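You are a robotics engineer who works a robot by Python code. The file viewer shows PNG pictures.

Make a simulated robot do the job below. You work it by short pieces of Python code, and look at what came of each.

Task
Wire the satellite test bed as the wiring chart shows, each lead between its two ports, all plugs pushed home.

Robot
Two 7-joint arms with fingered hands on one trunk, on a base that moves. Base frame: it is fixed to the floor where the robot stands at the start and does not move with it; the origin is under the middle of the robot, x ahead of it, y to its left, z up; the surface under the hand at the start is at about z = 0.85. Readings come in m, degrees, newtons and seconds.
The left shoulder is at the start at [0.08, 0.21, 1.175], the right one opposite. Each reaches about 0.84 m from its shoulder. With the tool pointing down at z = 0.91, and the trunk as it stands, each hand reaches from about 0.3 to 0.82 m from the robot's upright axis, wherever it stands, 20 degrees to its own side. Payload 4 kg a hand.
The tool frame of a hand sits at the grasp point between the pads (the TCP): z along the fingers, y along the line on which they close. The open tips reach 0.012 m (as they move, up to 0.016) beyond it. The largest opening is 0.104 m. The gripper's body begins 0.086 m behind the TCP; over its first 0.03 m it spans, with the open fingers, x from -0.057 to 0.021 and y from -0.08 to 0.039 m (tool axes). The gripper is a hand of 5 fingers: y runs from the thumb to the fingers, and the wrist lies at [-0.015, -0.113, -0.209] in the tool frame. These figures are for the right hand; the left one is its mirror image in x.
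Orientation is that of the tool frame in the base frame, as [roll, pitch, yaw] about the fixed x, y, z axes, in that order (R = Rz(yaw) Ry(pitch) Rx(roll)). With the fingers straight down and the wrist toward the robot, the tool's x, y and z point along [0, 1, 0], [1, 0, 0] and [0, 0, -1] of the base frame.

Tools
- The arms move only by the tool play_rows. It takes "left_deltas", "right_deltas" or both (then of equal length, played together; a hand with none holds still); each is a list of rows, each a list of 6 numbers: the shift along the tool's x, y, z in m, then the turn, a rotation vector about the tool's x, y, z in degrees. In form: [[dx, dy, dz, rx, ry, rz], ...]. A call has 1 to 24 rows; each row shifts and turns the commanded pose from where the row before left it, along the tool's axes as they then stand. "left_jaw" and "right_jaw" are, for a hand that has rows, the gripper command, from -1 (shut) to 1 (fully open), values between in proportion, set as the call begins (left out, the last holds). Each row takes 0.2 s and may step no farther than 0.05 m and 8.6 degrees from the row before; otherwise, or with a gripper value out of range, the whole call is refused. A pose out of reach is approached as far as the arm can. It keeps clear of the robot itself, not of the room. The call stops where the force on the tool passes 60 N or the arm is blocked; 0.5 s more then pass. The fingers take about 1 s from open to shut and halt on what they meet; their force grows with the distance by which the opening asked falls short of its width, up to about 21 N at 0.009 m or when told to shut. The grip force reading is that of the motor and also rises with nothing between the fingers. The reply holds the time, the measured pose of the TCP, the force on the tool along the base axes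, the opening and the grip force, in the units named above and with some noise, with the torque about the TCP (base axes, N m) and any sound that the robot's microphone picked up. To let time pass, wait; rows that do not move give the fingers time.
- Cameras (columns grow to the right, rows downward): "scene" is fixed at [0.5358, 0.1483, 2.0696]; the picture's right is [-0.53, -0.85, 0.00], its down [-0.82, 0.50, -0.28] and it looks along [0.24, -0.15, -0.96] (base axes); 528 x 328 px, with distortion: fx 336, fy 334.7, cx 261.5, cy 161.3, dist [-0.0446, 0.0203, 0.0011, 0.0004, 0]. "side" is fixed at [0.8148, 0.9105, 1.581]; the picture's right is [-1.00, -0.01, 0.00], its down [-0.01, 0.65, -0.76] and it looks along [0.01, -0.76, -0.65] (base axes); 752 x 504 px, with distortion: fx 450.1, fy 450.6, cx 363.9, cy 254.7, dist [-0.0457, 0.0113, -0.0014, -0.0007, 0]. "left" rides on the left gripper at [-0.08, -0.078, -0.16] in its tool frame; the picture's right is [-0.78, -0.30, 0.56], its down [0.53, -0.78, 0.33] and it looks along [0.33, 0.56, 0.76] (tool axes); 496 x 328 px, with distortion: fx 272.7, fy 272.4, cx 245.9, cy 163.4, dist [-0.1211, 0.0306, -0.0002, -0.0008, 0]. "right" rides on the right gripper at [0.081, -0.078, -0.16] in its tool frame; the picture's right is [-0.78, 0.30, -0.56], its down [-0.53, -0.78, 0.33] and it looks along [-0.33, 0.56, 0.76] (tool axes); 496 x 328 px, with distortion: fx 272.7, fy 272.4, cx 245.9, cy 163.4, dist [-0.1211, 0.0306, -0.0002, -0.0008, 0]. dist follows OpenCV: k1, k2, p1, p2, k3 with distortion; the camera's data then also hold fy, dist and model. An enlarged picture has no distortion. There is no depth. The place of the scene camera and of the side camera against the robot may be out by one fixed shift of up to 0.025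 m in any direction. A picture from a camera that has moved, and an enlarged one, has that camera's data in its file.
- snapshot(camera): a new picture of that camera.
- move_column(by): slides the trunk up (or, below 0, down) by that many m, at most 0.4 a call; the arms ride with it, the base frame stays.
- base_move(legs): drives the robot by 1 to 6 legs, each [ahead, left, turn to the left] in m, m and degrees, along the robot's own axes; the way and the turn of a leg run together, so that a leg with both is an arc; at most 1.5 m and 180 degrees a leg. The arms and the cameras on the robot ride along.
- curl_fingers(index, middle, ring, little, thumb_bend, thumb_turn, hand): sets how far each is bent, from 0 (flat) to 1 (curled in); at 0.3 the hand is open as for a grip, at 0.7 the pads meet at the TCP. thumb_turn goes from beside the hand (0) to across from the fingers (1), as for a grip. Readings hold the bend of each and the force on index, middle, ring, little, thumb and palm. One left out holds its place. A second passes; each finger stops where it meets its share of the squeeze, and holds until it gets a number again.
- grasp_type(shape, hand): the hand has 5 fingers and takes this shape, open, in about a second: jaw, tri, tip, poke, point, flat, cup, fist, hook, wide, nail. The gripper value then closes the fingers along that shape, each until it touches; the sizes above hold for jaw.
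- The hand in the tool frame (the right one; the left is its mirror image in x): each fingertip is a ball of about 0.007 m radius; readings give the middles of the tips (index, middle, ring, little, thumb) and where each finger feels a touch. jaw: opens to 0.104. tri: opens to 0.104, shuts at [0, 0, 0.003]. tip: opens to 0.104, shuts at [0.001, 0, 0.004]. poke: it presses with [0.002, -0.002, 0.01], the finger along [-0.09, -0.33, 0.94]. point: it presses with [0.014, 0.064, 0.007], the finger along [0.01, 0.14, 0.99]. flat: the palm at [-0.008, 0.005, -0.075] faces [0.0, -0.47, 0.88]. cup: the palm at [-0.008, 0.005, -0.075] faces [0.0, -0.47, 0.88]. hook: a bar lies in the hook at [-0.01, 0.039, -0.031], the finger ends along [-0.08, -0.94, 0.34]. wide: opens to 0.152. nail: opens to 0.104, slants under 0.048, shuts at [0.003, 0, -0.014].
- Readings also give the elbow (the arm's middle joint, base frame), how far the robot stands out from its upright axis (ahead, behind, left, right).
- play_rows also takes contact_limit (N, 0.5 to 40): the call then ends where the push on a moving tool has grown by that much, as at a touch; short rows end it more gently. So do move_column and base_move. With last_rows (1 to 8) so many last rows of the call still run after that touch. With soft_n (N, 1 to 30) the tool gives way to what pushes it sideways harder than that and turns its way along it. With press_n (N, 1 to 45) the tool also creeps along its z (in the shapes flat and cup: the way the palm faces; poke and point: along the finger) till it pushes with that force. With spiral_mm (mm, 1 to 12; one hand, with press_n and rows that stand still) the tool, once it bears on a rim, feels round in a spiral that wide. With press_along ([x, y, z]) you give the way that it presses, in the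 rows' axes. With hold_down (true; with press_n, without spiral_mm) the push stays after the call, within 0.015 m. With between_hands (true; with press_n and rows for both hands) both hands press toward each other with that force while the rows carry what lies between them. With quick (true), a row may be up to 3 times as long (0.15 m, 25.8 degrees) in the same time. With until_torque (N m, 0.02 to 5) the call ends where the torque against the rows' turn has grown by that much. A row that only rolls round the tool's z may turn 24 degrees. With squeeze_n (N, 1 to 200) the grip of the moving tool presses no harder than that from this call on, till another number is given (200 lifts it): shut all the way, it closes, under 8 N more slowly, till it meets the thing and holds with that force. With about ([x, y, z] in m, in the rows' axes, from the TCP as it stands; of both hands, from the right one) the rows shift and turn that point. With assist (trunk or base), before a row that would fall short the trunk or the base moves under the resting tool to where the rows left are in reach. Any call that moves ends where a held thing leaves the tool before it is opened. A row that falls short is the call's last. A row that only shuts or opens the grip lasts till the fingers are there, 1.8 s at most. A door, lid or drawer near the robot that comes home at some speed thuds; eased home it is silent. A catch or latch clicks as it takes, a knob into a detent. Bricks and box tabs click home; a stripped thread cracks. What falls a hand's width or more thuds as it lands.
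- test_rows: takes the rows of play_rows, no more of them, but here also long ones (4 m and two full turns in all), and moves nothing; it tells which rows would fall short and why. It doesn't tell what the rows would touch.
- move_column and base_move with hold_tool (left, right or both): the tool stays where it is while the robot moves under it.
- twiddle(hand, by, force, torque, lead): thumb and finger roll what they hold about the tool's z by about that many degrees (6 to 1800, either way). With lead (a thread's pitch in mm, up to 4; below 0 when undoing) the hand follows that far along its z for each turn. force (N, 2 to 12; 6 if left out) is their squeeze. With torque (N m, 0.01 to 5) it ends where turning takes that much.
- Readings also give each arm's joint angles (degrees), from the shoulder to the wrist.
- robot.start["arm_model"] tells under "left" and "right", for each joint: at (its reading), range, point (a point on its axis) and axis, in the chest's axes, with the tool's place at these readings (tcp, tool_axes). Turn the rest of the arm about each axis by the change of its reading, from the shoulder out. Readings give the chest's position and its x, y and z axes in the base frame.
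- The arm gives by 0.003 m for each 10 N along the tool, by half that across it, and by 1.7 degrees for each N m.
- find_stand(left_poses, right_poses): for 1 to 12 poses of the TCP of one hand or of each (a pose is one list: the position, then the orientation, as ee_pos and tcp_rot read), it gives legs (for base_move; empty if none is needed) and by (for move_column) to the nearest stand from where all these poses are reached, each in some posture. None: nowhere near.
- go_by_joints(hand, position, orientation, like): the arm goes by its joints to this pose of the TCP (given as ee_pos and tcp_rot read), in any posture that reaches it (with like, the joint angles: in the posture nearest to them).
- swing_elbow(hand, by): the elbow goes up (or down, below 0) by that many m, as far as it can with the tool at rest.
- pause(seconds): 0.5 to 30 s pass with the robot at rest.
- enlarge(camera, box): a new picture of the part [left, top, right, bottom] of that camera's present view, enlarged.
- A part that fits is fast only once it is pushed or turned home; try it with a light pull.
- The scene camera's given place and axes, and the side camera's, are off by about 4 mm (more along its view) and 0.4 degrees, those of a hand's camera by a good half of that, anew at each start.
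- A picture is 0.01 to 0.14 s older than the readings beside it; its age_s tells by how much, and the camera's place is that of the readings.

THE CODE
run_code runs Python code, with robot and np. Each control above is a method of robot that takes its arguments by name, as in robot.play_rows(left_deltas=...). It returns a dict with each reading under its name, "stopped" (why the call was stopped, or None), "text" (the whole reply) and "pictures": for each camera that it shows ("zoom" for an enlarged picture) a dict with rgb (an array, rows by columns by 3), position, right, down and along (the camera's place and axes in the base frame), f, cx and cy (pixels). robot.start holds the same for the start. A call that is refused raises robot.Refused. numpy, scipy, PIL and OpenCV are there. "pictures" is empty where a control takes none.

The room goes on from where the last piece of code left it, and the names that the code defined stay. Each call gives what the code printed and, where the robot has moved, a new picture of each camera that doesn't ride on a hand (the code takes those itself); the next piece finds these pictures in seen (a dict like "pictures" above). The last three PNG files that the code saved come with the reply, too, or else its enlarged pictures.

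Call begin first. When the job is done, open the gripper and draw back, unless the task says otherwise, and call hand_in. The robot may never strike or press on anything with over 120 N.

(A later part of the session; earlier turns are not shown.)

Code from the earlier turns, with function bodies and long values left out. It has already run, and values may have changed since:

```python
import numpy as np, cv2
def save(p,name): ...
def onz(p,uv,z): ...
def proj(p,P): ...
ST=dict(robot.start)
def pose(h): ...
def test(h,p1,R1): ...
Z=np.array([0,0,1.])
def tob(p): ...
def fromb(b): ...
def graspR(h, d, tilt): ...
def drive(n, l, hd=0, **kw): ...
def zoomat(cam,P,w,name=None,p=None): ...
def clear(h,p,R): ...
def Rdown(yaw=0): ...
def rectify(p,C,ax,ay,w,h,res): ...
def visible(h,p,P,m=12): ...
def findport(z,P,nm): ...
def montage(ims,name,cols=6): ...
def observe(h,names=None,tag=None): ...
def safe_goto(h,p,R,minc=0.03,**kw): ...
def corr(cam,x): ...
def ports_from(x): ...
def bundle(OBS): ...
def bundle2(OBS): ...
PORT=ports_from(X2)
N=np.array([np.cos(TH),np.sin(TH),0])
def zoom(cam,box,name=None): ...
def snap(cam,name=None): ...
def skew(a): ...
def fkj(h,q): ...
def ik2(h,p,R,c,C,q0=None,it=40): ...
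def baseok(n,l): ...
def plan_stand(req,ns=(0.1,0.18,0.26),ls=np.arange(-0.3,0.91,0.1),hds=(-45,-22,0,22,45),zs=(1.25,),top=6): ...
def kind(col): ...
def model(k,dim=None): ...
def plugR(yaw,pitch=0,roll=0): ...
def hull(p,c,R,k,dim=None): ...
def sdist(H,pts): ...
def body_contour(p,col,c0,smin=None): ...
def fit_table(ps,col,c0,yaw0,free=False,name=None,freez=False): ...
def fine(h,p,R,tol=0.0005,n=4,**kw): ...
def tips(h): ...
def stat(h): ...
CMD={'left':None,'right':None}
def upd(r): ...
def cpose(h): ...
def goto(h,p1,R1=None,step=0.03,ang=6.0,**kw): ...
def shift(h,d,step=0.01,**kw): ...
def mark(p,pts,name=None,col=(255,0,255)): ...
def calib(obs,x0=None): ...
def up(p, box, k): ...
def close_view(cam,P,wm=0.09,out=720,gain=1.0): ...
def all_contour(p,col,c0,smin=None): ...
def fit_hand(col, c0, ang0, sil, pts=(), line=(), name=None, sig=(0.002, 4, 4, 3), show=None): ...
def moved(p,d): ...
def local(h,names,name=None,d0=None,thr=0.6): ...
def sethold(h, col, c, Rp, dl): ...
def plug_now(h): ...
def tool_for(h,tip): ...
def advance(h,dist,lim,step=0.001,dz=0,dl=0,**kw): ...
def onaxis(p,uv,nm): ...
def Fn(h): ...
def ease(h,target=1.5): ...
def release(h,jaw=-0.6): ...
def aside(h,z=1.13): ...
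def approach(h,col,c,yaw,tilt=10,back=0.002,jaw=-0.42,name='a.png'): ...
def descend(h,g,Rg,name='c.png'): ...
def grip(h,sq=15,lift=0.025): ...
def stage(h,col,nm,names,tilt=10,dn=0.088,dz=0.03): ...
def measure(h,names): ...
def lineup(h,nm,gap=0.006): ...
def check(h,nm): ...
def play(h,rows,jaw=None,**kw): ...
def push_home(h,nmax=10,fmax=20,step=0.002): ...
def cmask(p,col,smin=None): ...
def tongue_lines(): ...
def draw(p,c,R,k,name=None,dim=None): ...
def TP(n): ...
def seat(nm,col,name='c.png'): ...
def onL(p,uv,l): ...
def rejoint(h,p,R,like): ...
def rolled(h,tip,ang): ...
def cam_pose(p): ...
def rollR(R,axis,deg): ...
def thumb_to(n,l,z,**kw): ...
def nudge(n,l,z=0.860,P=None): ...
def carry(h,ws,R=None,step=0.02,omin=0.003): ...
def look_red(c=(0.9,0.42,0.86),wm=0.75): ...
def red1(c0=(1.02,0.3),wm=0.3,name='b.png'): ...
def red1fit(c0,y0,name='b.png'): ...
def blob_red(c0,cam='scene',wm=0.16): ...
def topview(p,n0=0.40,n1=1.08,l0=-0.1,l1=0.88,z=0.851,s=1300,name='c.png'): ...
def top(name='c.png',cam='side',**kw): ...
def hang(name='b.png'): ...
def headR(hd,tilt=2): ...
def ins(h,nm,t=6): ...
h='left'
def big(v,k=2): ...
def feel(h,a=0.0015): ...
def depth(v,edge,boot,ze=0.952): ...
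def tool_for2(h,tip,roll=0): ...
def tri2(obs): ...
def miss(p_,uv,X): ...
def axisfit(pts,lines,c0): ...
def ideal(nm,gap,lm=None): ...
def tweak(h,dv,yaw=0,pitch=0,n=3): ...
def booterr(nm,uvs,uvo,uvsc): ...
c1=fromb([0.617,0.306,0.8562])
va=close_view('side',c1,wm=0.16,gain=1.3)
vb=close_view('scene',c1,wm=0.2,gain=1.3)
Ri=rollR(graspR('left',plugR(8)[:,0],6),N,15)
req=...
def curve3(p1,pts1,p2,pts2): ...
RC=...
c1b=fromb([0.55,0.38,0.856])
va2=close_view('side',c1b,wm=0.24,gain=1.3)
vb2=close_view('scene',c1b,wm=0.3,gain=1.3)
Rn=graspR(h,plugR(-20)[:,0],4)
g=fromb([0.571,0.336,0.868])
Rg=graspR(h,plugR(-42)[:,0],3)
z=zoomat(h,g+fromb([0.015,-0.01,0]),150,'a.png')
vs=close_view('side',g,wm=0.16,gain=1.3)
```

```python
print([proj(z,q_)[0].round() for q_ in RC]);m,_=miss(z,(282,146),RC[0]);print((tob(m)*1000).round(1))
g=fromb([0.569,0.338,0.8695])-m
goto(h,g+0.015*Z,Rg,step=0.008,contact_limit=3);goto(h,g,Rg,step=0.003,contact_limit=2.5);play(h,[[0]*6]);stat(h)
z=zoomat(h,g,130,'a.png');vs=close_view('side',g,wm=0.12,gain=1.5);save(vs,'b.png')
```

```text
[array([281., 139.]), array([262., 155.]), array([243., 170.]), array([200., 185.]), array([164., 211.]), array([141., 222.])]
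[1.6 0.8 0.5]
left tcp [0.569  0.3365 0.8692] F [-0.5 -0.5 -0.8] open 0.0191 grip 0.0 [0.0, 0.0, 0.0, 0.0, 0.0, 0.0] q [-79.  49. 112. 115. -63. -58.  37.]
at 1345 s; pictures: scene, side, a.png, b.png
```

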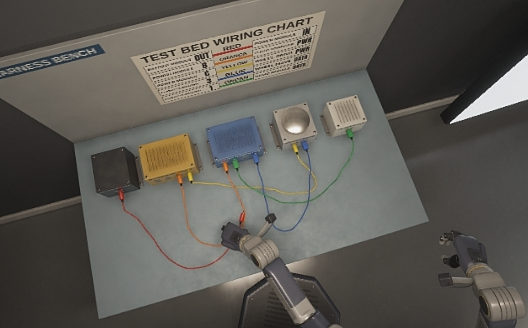

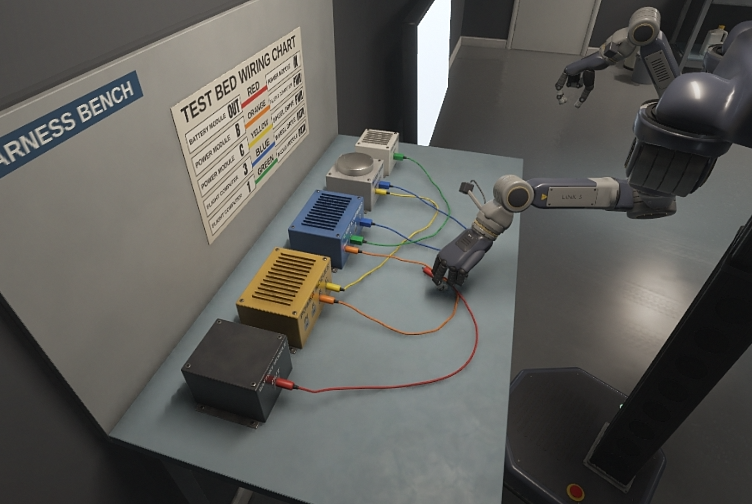

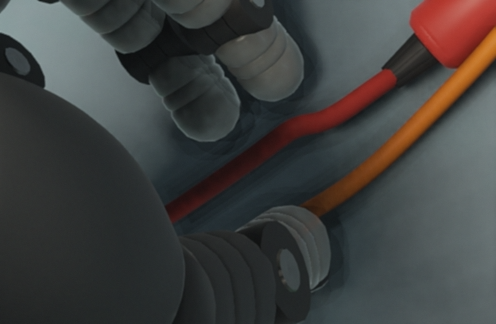

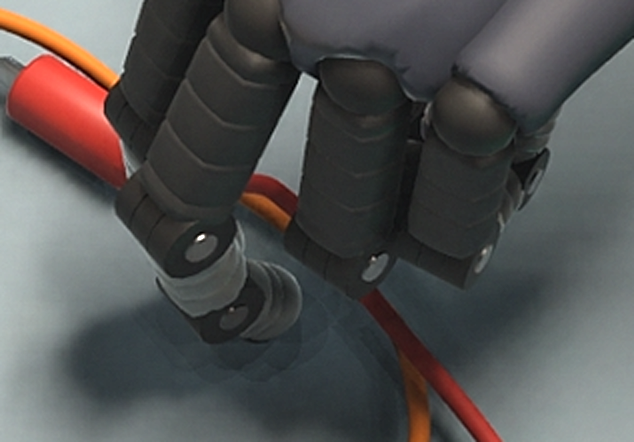

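```python
r=play(h,[[0]*6],jaw=-1,squeeze_n=6);play(h,[[0]*6]*2);stat(h)
shift(h,[0.008,0.012,0.01],step=0.004);play(h,[[0]*6]);stat(h)
z=zoomat(h,pose(h)[0]+fromb([0.015,-0.015,-0.01]),180,'a.png');vs=close_view('side',pose(h)[0],wm=0.2,gain=1.5);save(vs,'b.png')
```

```text
left tcp [0.5691 0.3365 0.8692] F [-0.1  0.3 -0.1] open 0.0 grip 6.4 [0.1, 0.0, 0.0, 0.0, 0.1, 0.0] q [-79.  49. 112. 115. -63. -58.  37.]
left tcp [0.5755 0.3499 0.88  ] F [ 0.  -0.4 -0.3] open 0.0 grip 5.7 [0.0, 0.0, 0.0, 0.1, 0.0, 0.1] q [-76.  48. 110. 116. -61. -60.  33.]
at 1350 s; pictures: scene, side, a.png, b.png
```

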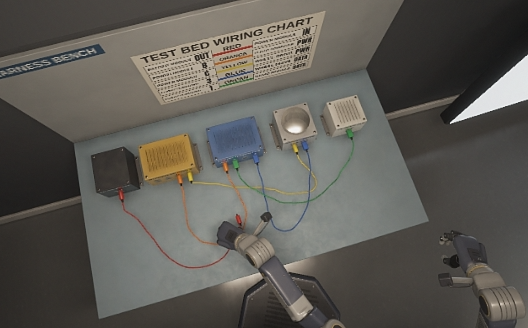

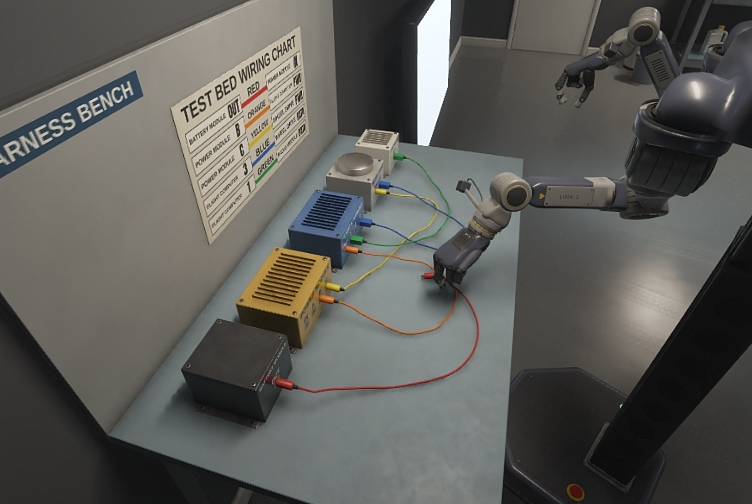

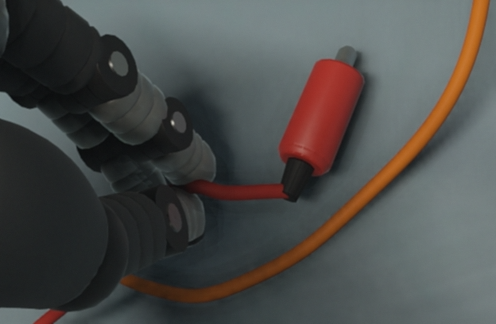

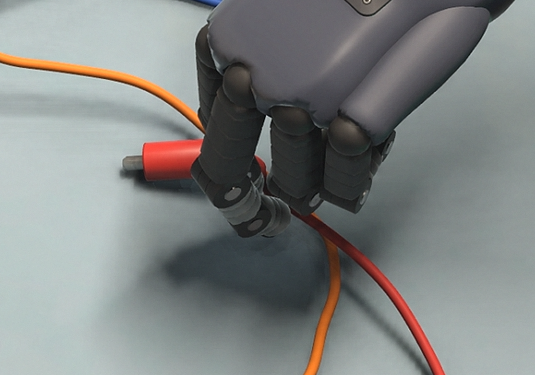

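```python
for w in [(0.585,0.375,0.888),(0.607,0.41,0.888),(0.632,0.44,0.886),(0.64,0.455,0.88)]:
    goto(h,fromb(w),None,step=0.006)
play(h,[[0]*6]);stat(h)
z=zoomat(h,pose(h)[0]+fromb([0.005,-0.035,-0.015]),200,'a.png');top('c.png','side')
```

```text
left tcp [0.6412 0.4562 0.879 ] F [ 0.2 -0.  -0.5] open 0.0 grip 5.8 [0.0, 0.0, 0.0, 0.0, 0.0, 0.1] q [-43.  38.  96. 108. -43. -64.  13.]
at 1356 s; pictures: scene, side, a.png, c.png
```

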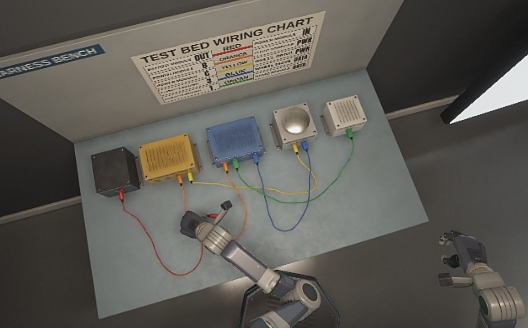

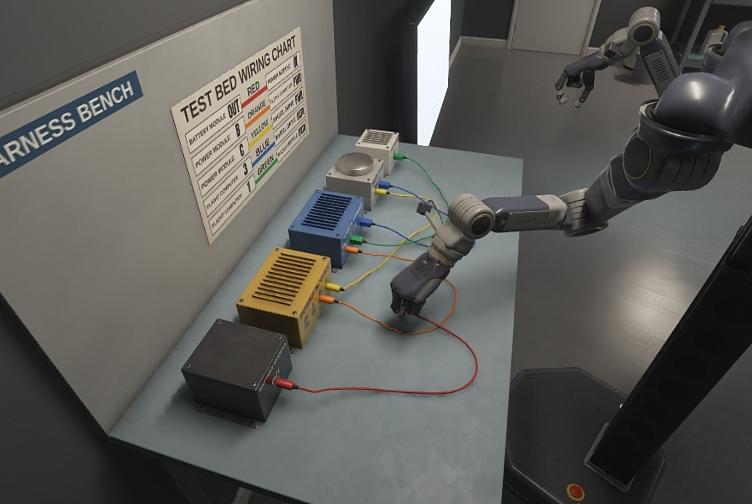

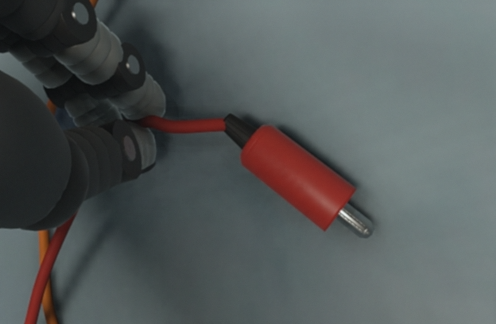

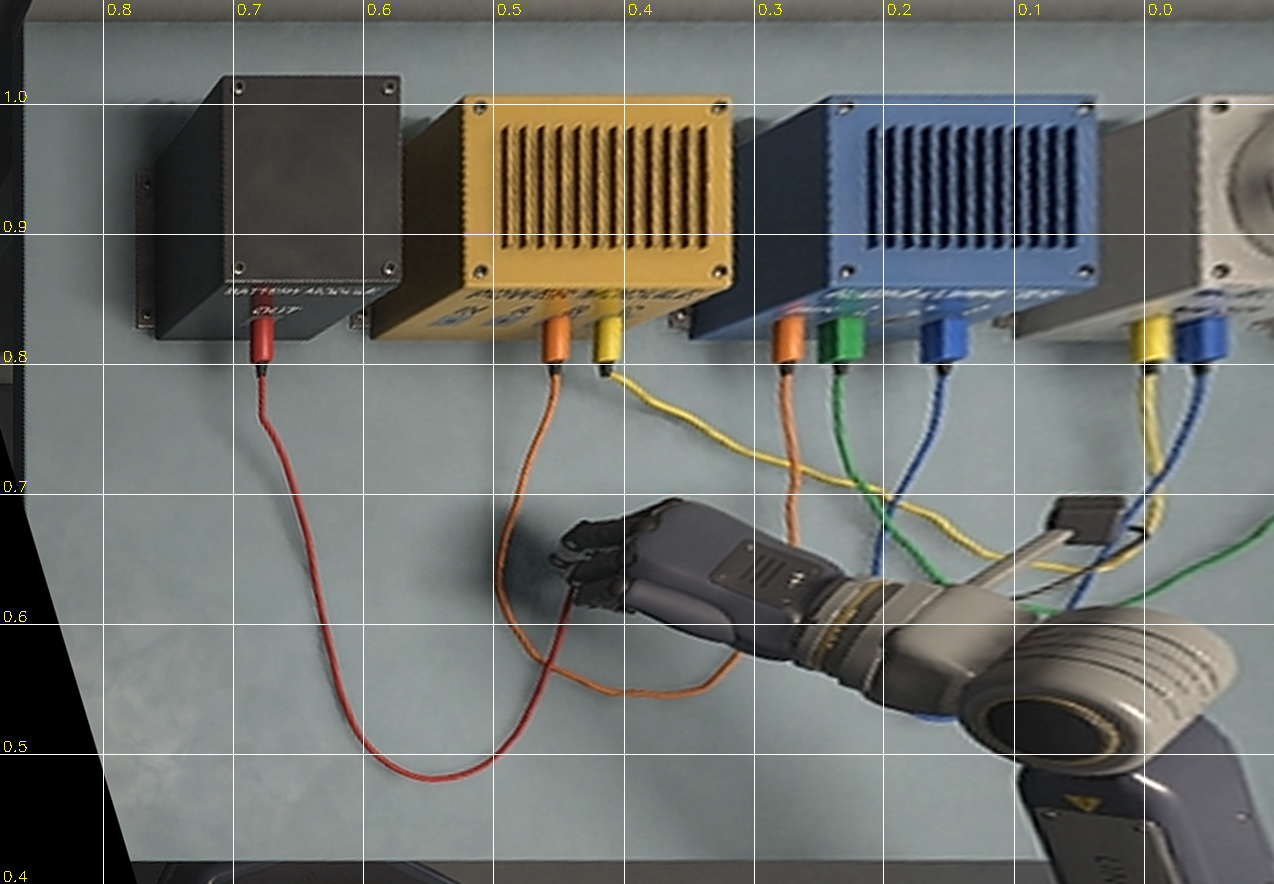

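```python
p=cpose(h)[0]
goto(h,[p[0],p[1],0.866],None,step=0.003,contact_limit=2.5)
play(h,[[0]*6]*2,jaw=-0.55);play(h,[[0]*6]*4);stat(h)
shift(h,[0,0,0.035],step=0.005);shift(h,[0,0,0.03],step=0.01);play(h,[[0]*6]*5)
c0=fromb([0.645,0.405,0.856])
z=zoomat(h,c0,170,'b.png');c,yaw=fit_table([z],'red',c0,-110,name='a.png');top('c.png','side')
```

```text
left tcp [0.6416 0.4544 0.8656] F [ 0.3 -0.3 -0.3] open 0.0234 grip 0.0 [0.1, 0.0, 0.0, 0.0, 0.0, 0.0] q [-44.  37.  98. 107. -43. -62.  14.]
red fit [ 652.2  407.7 -116.2] rms 0.5
at 1364 s; pictures: scene, side, b.png, a.png, c.png
```

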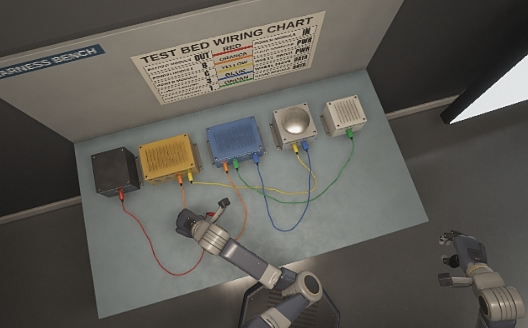

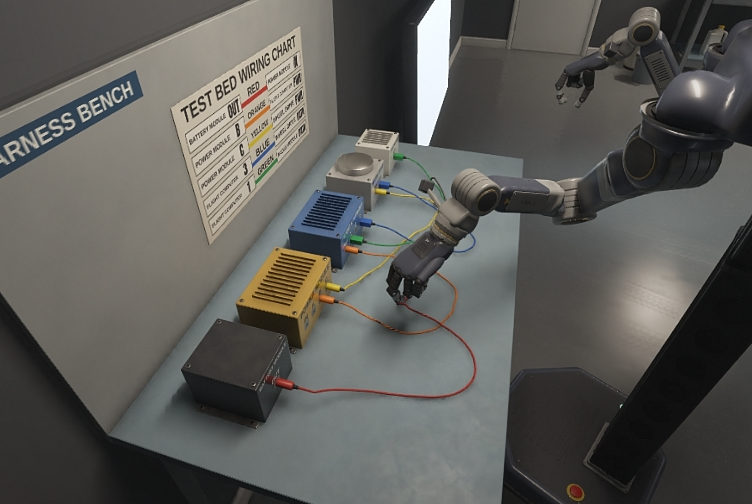

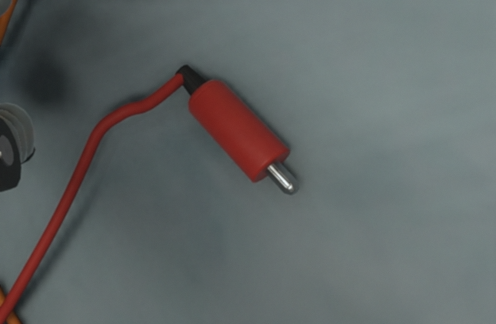

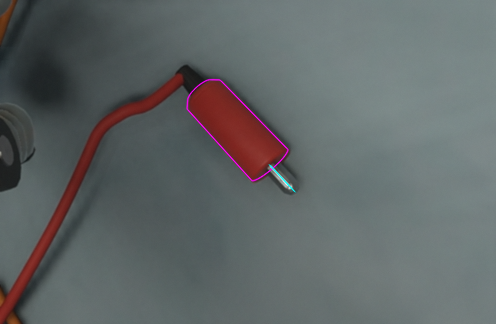

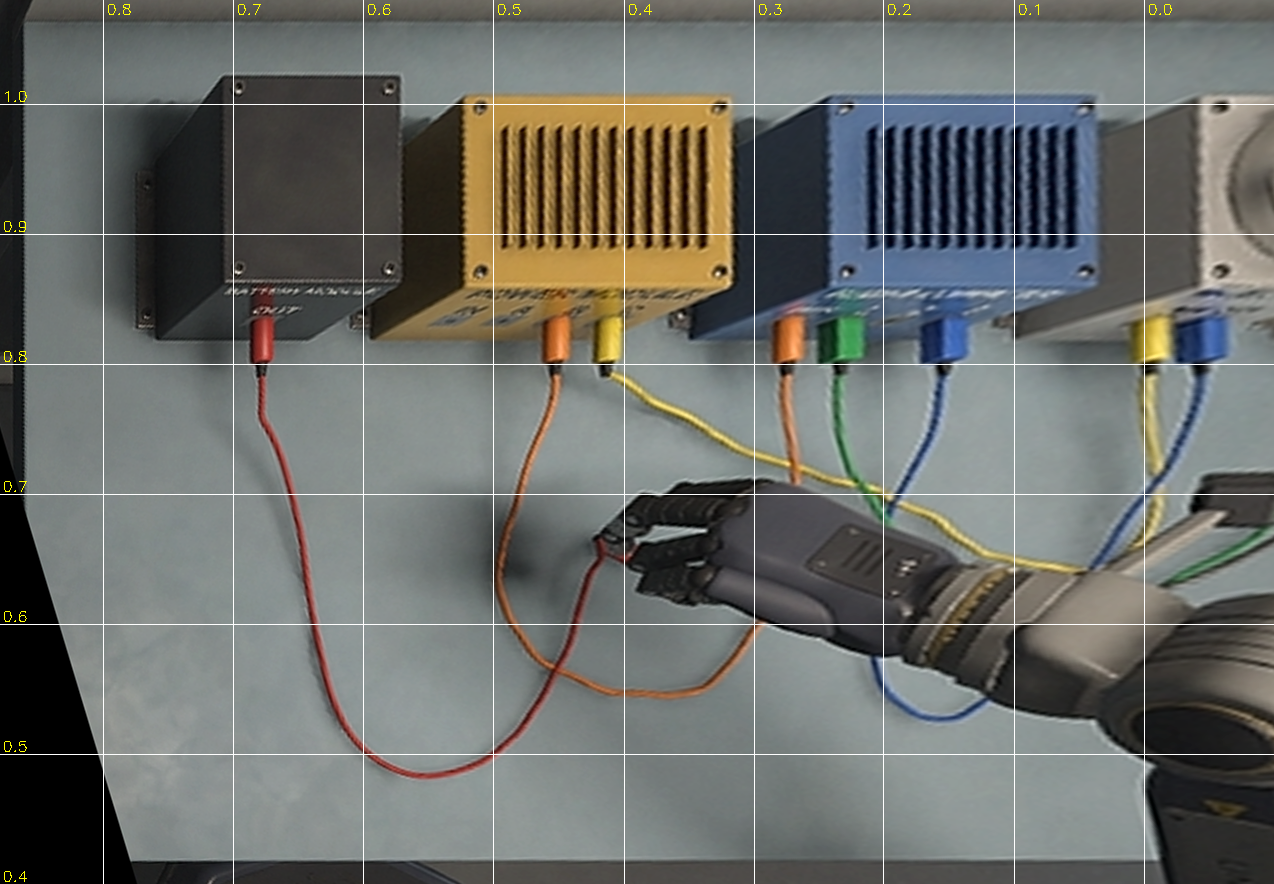

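```python
d=plugR(yaw)[:,0];Rg=graspR(h,d,6)
print(test(h,c+0.006*Z,Rg)[:50])
ok=safe_goto(h,c+0.075*Z-0.025*d,Rg,step=0.015,ang=5);stat(h)
if ok:
    c,yaw,g,Rg=approach(h,'red',c,yaw,back=0.002,tilt=6)
    print(tob(c),yaw)
    z=descend(h,g,Rg)
    cc,yy=fit_table([z],'red',c,yaw,name='c.png');p,R=pose(h);print('in tool',R.T@(cc-p),yy)
```

```text
every row is in reach
left fingertips at the last 
left tcp [0.6639 0.4298 0.9311] F [ 0.1 -0.5 -0.2] open 0.0234 grip 0.0 [0.0, 0.0, 0.1, 0.1, 0.0, 0.1] q [  -0.   38.   69.  101.    0. -106.  -64.]
red fit [ 653.8  407.2 -116.5] rms 0.27
red fit [ 655.1  406.5 -117.2] rms 0.83
[0.6545 0.4068 0.8562] -116.84770929572414
STOPPED: stopped in row 10 (left hand): the force on the tool changed by as much as was asked; the commanded pose now lies on the row's line, as far along as the tool got
left tcp [0.6564 0.4075 0.8624] F [-0.6 -0.5  2.3] open 0.0295 grip 0.0 [0.1, 1.9, 0.0, 0.1, 0.0, 0.0] q [-12.  30.  78.  97.   8. -93. -64.]
[[0.6725 0.3892 0.8586]
 [0.6799 0.405  0.8578]
 [0.6356 0.4172 0.8589]] [None, [0.0134, 0.02, 0.0125], None, None, None]
red fit [ 655.   407.6 -116.9] rms 0.61
in tool [ 0.0001 -0.0013  0.0062] -116.90946830629294
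at 1375 s; pictures: scene, side, a.png, b.png, c.png
```

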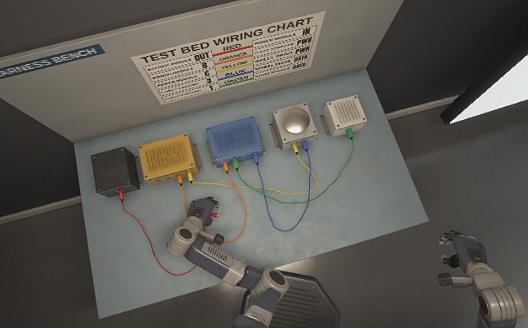

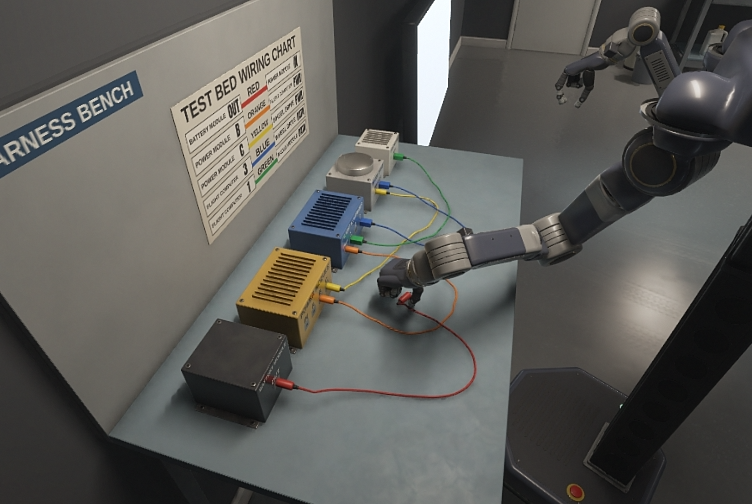

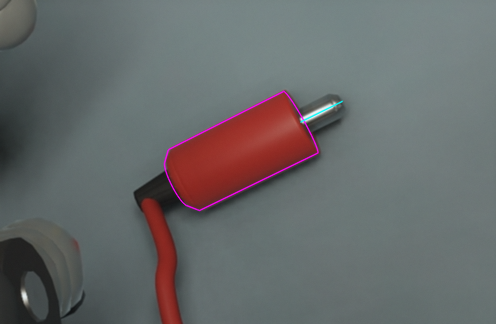

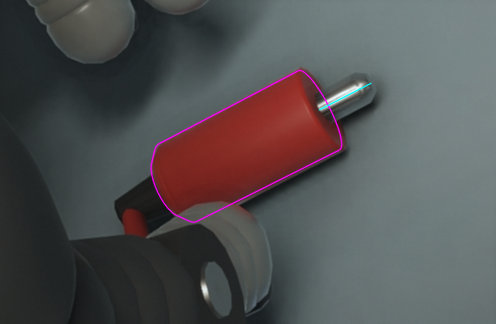

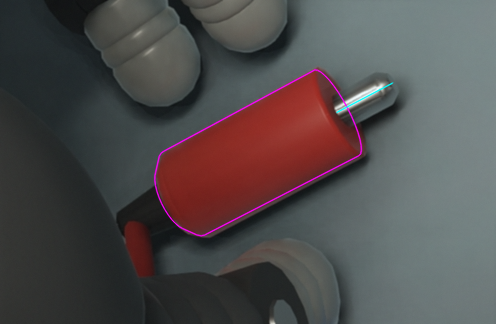

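```python
d=plugR(yy)[:,0];yv=np.cross(Z,d)
dv=tob(-0.0022*d-0.0006*yv)
shift(h,[dv[0],dv[1],0.001],step=0.0012);shift(h,[0,0,-0.002],step=0.0007);play(h,[[0]*6]*2);stat(h)
zz=grip(h);print(ST['left_fingertips'])
```

```text
left tcp [0.6577 0.4097 0.8629] F [-0.1 -1.5  3.8] open 0.0303 grip 0.1 [0.0, 3.8, 0.0, 0.1, 0.1, 0.0] q [-10.  30.  77.  97.   7. -94. -65.]
left tcp [0.656  0.4122 0.8621] F [-0.6  0.2  4.3] open 0.0093 grip 15.3 [8.5, 4.4, 0.0, 0.0, 14.3, 0.0] q [-10.  30.  77.  97.   7. -94. -64.]
[[-0.0095, 0.0056, 0.0053], [0.0064, 0.0056, 0.0039], None, None, [0.0006, -0.008, 0.0037]]
left tcp [0.6567 0.4105 0.8861] F [ 0.4  0.  -1.2] open 0.008 grip 10.5 [5.4, 4.6, 0.1, 0.0, 9.3, 0.0] q [ -9.  32.  75. 100.   6. -98. -63.]
[[-0.0081, 0.0038, 0.0051], [0.0055, 0.0056, 0.0051], None, None, [-0.0002, -0.0094, 0.0032]]
[[-0.0084, 0.0083, 0.0041], [0.0072, 0.0106, 0.0048], [0.0245, -0.0041, -0.065], [0.0375, -0.006, -0.0718], [0.0013, -0.0139, 0.0032]]
at 1381 s; pictures: scene, side, a.png, b.png, c.png
```

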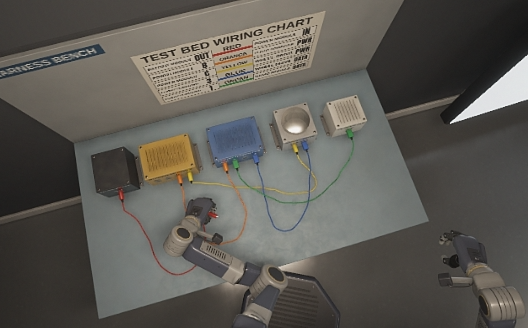

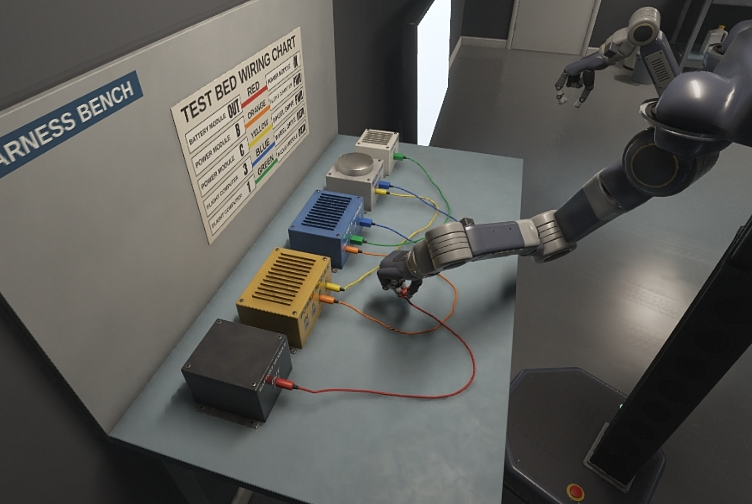

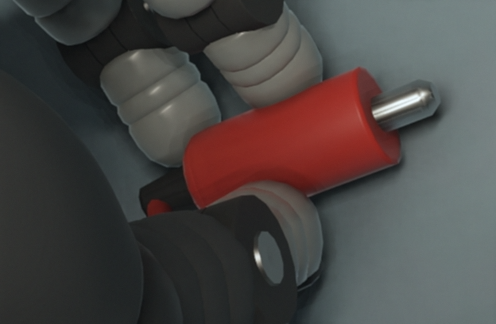

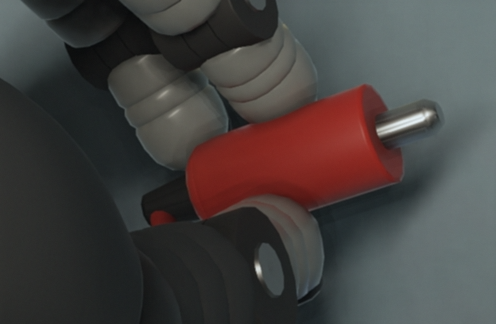

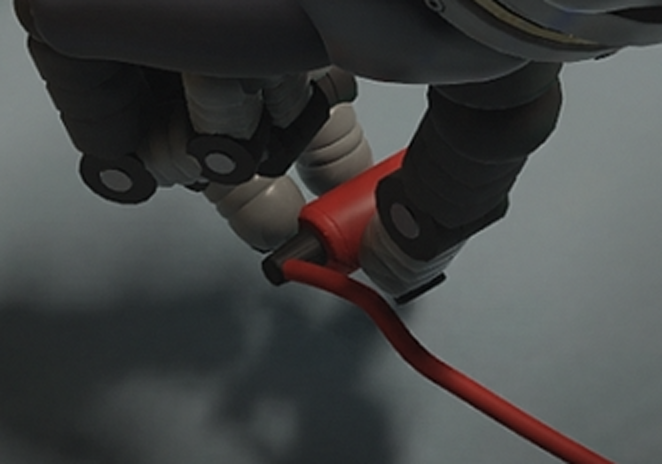

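```python
p=cpose(h)[0];goto(h,[p[0],p[1],0.872],None,step=0.004,contact_limit=3)
r=goto(h,[p[0],p[1],0.858],None,step=0.0015,contact_limit=2);stat(h)
play(h,[[0]*6]*2,jaw=-0.42);play(h,[[0]*6]*4);stat(h)
z=zoomat(h,pose(h)[0]-0.006*Z,100);cc,yy=fit_table([z],'red',c,yaw-5,name='c.png');p,R=pose(h);print('in tool',R.T@(cc-p),yy)
```

```text
STOPPED: stopped in row 8 (left hand): the force on the tool changed by as much as was asked; the commanded pose now lies on the row's line, as far along as the tool got
left tcp [0.656  0.4094 0.8632] F [-0.5 -0.1  0.8] open 0.0082 grip 12.0 [7.6, 3.1, 0.0, 0.0, 11.5, 0.0] q [-10.  29.  77.  97.   8. -94. -64.]
left tcp [0.6559 0.409  0.8625] F [ 0.1 -0.2  0.3] open 0.03 grip 0.1 [0.0, 0.0, 0.0, 0.0, 0.0, 0.0] q [-10.  29.  77.  97.   8. -94. -64.]
red fit [ 651.5  407.  -127.6] rms 0.64
in tool [-0.0031 -0.003   0.0067] -127.56819644495476
at 1388 s; pictures: scene, side, c.png
```

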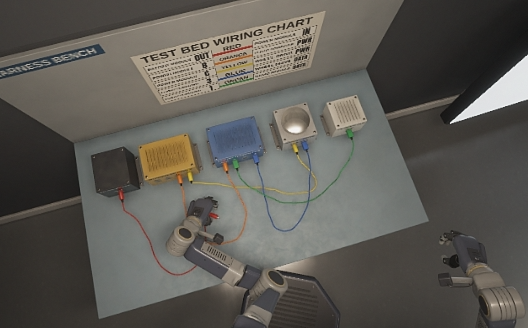

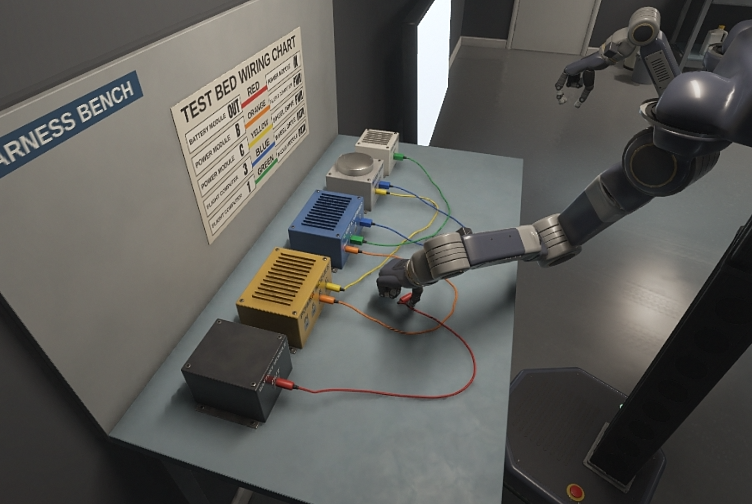

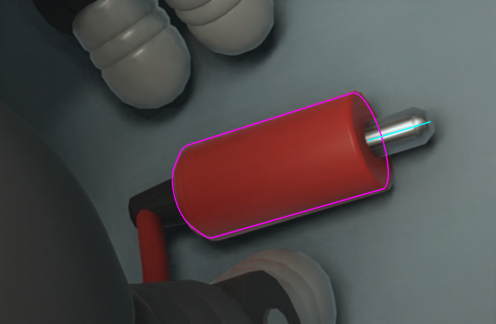

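```python
d=plugR(yy)[:,0];Rg=graspR(h,d,6);g=cc-0.0014*d
print(test(h,g+0.006*Z,Rg)[:40])
goto(h,[g[0],g[1],0.868],Rg,step=0.002,ang=3)
r=goto(h,[g[0],g[1],0.857],Rg,step=0.0012,contact_limit=2.5);stat(h)
shift(h,[0,0,-0.001],step=0.0007);play(h,[[0]*6]*2);stat(h)
z=zoomat(h,pose(h)[0]-0.006*Z,100);c2_,y2_=fit_table([z],'red',cc,yy,name='c.png');p,R=pose(h);print('in tool',R.T@(c2_-p),y2_)
```

```text
every row is in reach
left fingertips at
STOPPED: stopped in row 9 (left hand): the force on the tool changed by as much as was asked; the commanded pose now lies on the row's line, as far along as the tool got
left tcp [0.6523 0.4094 0.8627] F [ 0.2 -0.3  2.7] open 0.0301 grip 0.1 [0.1, 2.2, 0.0, 0.0, 0.0, 0.0] q [  -4.   30.   71.   94.   10. -100.  -73.]
left tcp [0.6523 0.4096 0.8628] F [ 0.1 -0.3  3.9] open 0.0299 grip 0.1 [0.0, 3.6, 0.0, 0.1, 0.1, 0.0] q [  -4.   30.   71.   94.   10. -100.  -73.]
red fit [ 651.2  407.5 -127.3] rms 0.6
in tool [-0.0016  0.0003  0.0068] -127.27449941700206
at 1392 s; pictures: scene, side, c.png
```

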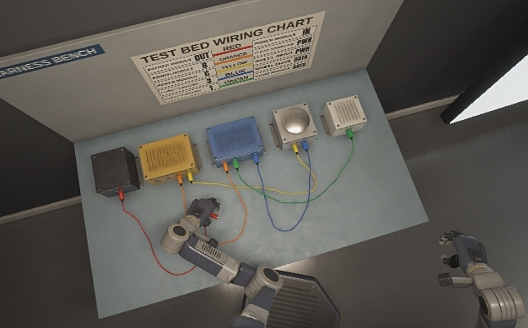

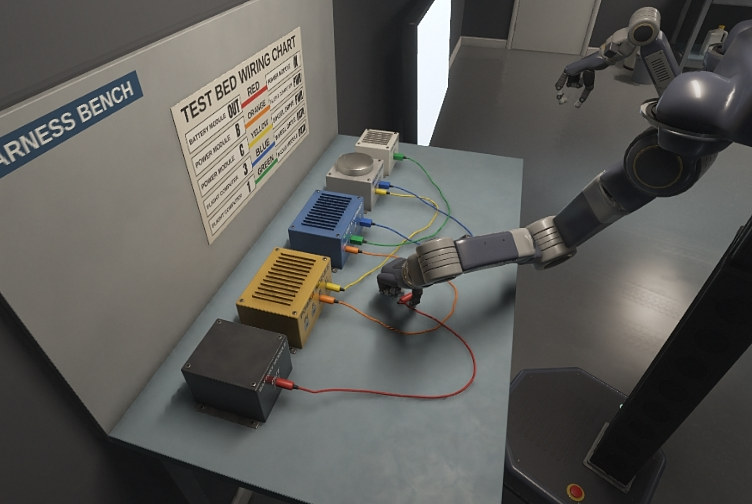

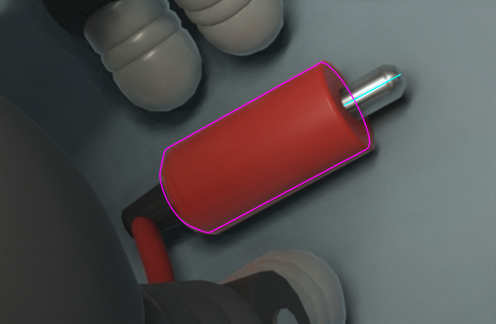

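```python
dv=tob(0.001*d)
shift(h,[dv[0],dv[1],0.0008],step=0.0013);shift(h,[0,0,-0.0008],step=0.0008);play(h,[[0]*6]*2);stat(h)
zz=grip(h);print(ST['left_fingertips'])
```

```text
left tcp [0.6522 0.409  0.8622] F [1.7 1.4 5.5] open 0.0301 grip 0.0 [0.1, 5.2, 0.1, 0.0, 0.0, 0.0] q [  -4.   29.   72.   94.   10. -100.  -73.]
left tcp [0.6516 0.4099 0.8627] F [-0.1 -0.8  3.2] open 0.0107 grip 15.3 [7.4, 8.7, 0.0, 0.0, 13.7, 0.0] q [  -4.   29.   72.   94.   10. -100.  -73.]
[[-0.0082, 0.0057, 0.0046], [0.0107, 0.0061, 0.0047], None, None, [0.001, -0.0077, 0.003]]
left tcp [0.6513 0.4069 0.8855] F [-0.2  0.1 -0.1] open 0.0097 grip 14.6 [7.9, 6.1, 0.0, 0.0, 13.8, 0.0] q [  -3.   31.   70.   96.    9. -103.  -71.]
[[-0.0081, 0.0058, 0.0032], [0.0086, 0.0076, 0.0031], None, None, [0.0003, -0.0082, 0.0032]]
[[-0.0079, 0.0103, 0.0044], [0.0085, 0.0121, 0.003], [0.0255, -0.005, -0.0644], [0.0368, -0.0054, -0.07], [0.0003, -0.0134, 0.0032]]
at 1398 s; pictures: scene, side, a.png, b.png, c.png
```

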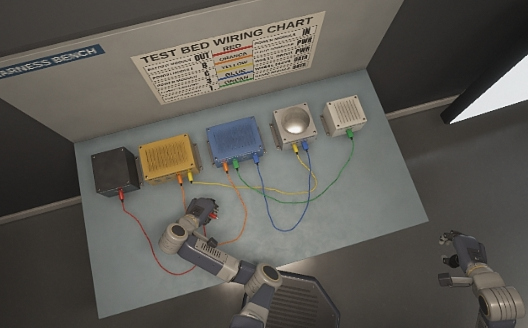

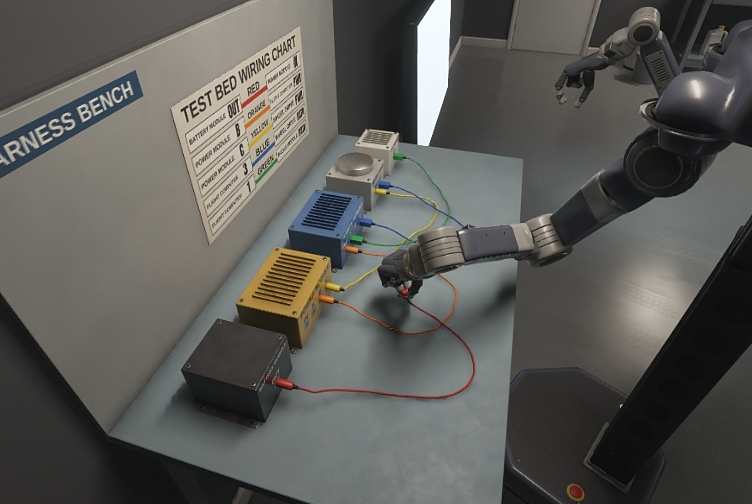

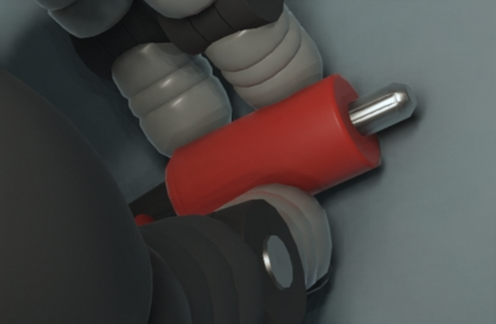

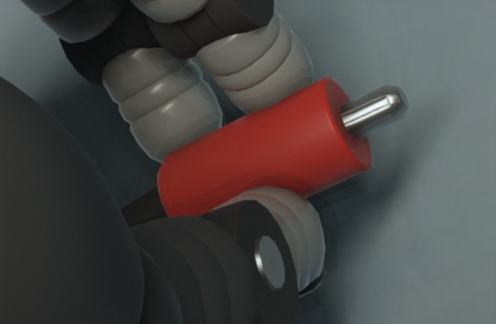

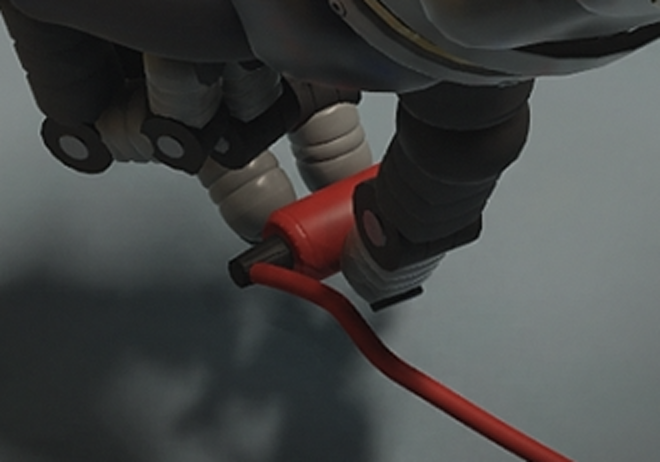

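```python
play(h,[[0]*6]*2,jaw=-1,squeeze_n=20)
ok=safe_goto(h,fromb([0.655,0.42,0.925]),graspR(h,plugR(-115)[:,0],6),step=0.015,ang=5)
if ok: ok=safe_goto(h,fromb([0.67,0.48,0.93]),graspR(h,plugR(-55)[:,0],6),step=0.02,ang=6)
d=plugR(6)[:,0];Rm=rollR(graspR(h,d,6),d,12)
if ok: ok=safe_goto(h,fromb([0.69,0.56,0.915]),Rm,minc=0.015,step=0.02,ang=6)
if ok:
    out=measure(h,['IN','A']);dl,vo,vs=out;print(ST['left_fingertips'],ST['left_touch'])
```

```text
skip left 0.026 every row is in reach
left fingertips at the last pose, as now bent (base frame): [[0.747, 0.211, 0.922], [0.76, 0.224, 0.921], [0.763, 0.251, 0.987], [0.77, 0.261, 0.991], [0.736, 0.233, 0.922]]
at 1399 s; pictures: scene, side
```

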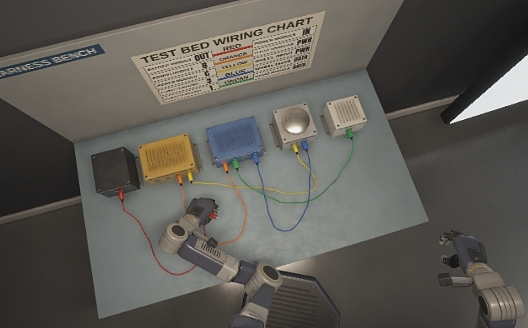

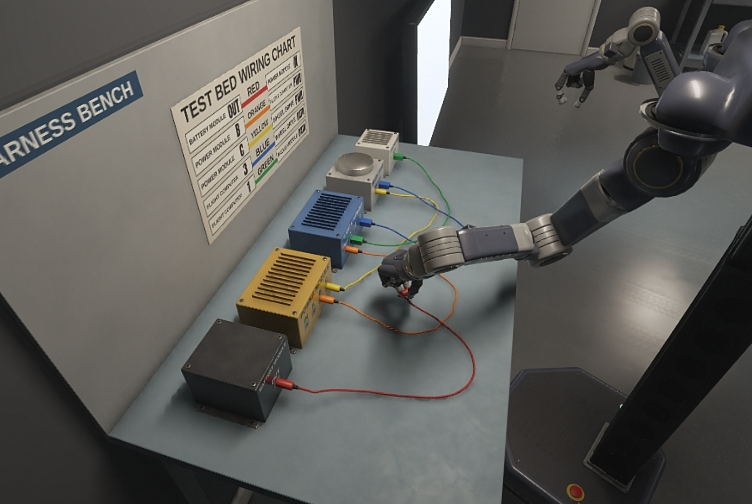

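```python
ok=safe_goto(h,fromb([0.655,0.42,0.925]),graspR(h,plugR(-115)[:,0],6),minc=0.02,step=0.015,ang=5)
if ok: ok=safe_goto(h,fromb([0.67,0.48,0.93]),graspR(h,plugR(-55)[:,0],6),minc=0.02,step=0.02,ang=6)
d=plugR(6)[:,0];Rm=rollR(graspR(h,d,6),d,12)
if ok: ok=safe_goto(h,fromb([0.69,0.56,0.915]),Rm,minc=0.015,step=0.02,ang=6)
if ok:
    out=measure(h,['IN','A']);dl,vo,vs=out;print(ST['left_fingertips'],ST['left_touch'])
```

```text
left tcp [0.6878 0.5615 0.9131] F [ 0.4 -0.1  0.2] open 0.0079 grip 20.3 [9.3, 8.6, 0.0, 0.1, 18.1, 0.0] q [-14.  50.  76.  82. -90. -68.  70.]
left offset [ 0.5  1.2 -0.4] ['IN', 'A'] [ 0.2  0.1 -0.2 -0.1]
[[-0.0071, 0.01, 0.0037], [0.0087, 0.0117, 0.0032], [0.0255, -0.005, -0.0644], [0.0368, -0.0054, -0.07], [0.0015, -0.0134, 0.0034]] [[-0.0067, 0.0057, 0.0063], [0.0093, 0.0066, 0.0033], None, None, [0.0015, -0.0094, 0.0045]]
at 1407 s; pictures: scene, side, c.png, b.png, a.png
```

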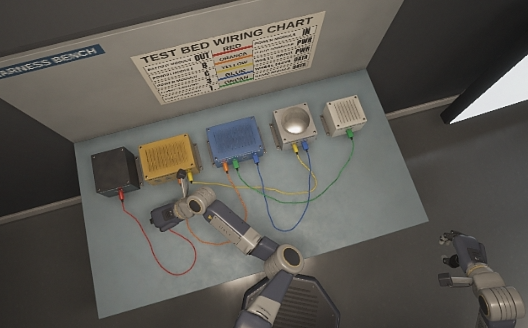

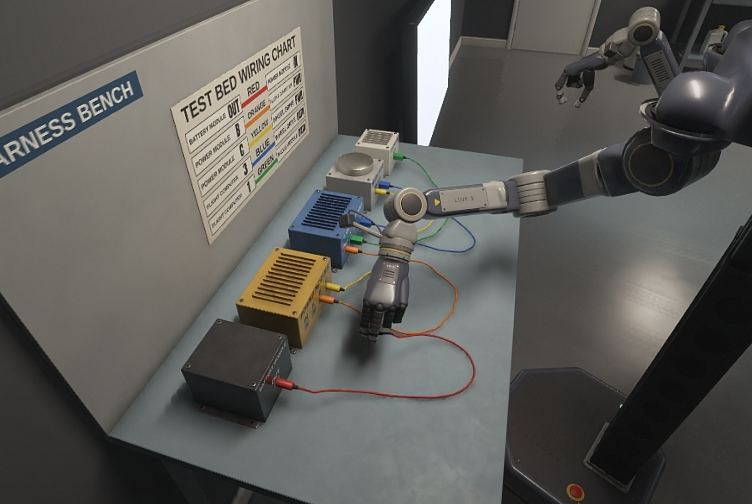

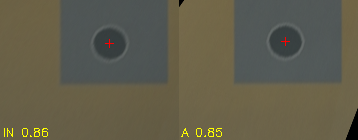

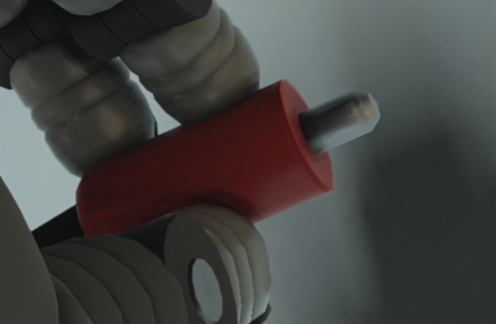

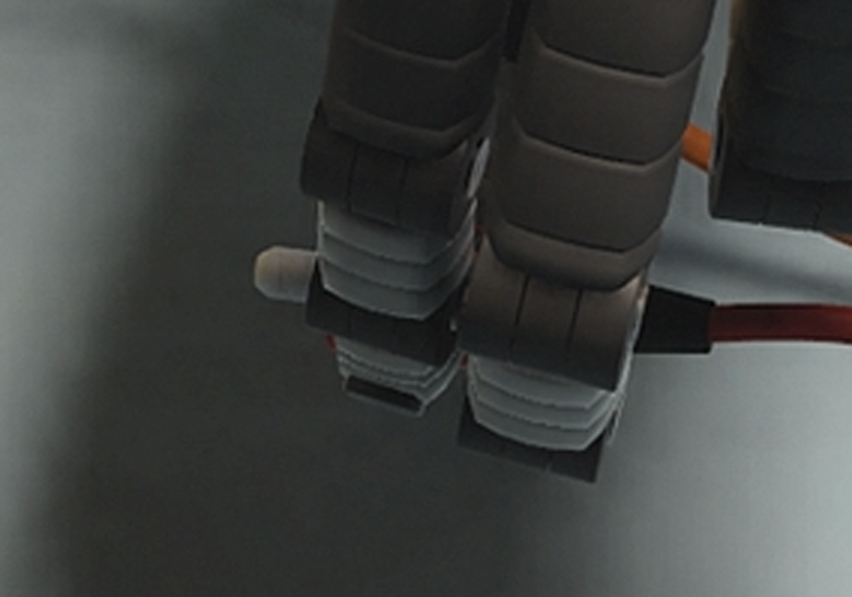

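```python
vom=moved(vo,dl);p,R=pose(h);c0=p+R@np.array([-0.001,-0.002,0.006])+dl
c,Rp=fit_hand('red',c0,(2,0,0),[vom],pts=[(vs,(0.0222,0,0),(280,273))]*2+[(vom,(0.0222,0,0),(358,113))]*4,line=[(vs,(712,326))]*2,name='a.png',sig=(0.002,6,6,3),show=[vs])
print('in tool',R.T@(c-dl-p),R.T@Rp[:,0],np.linalg.norm(c-vom['position']))
sethold(h,'red',c,Rp,dl);CMD[h]=pose(h)
S0=fromb([0.827,0.587,0.945])
sa=close_view('side',S0,wm=0.035,out=500,gain=1.3);sb=close_view('scene',S0,wm=0.05,out=500,gain=1.3)
mark(sa,S0,'b.png');mark(sb,S0,'c.png')
```

```text
dx [-1.7 -0.9  1.1  2.7 -3.6 -0.5] ypr [ 4.7 -3.6 -0.5] tip [0.7129 0.5632 0.906 ]
in tool [ 0.0006 -0.0025  0.0046] [-0.9863 -0.0346  0.1616] 0.20312340107704346
at 1407 s; pictures: a.png, b.png, c.png
```

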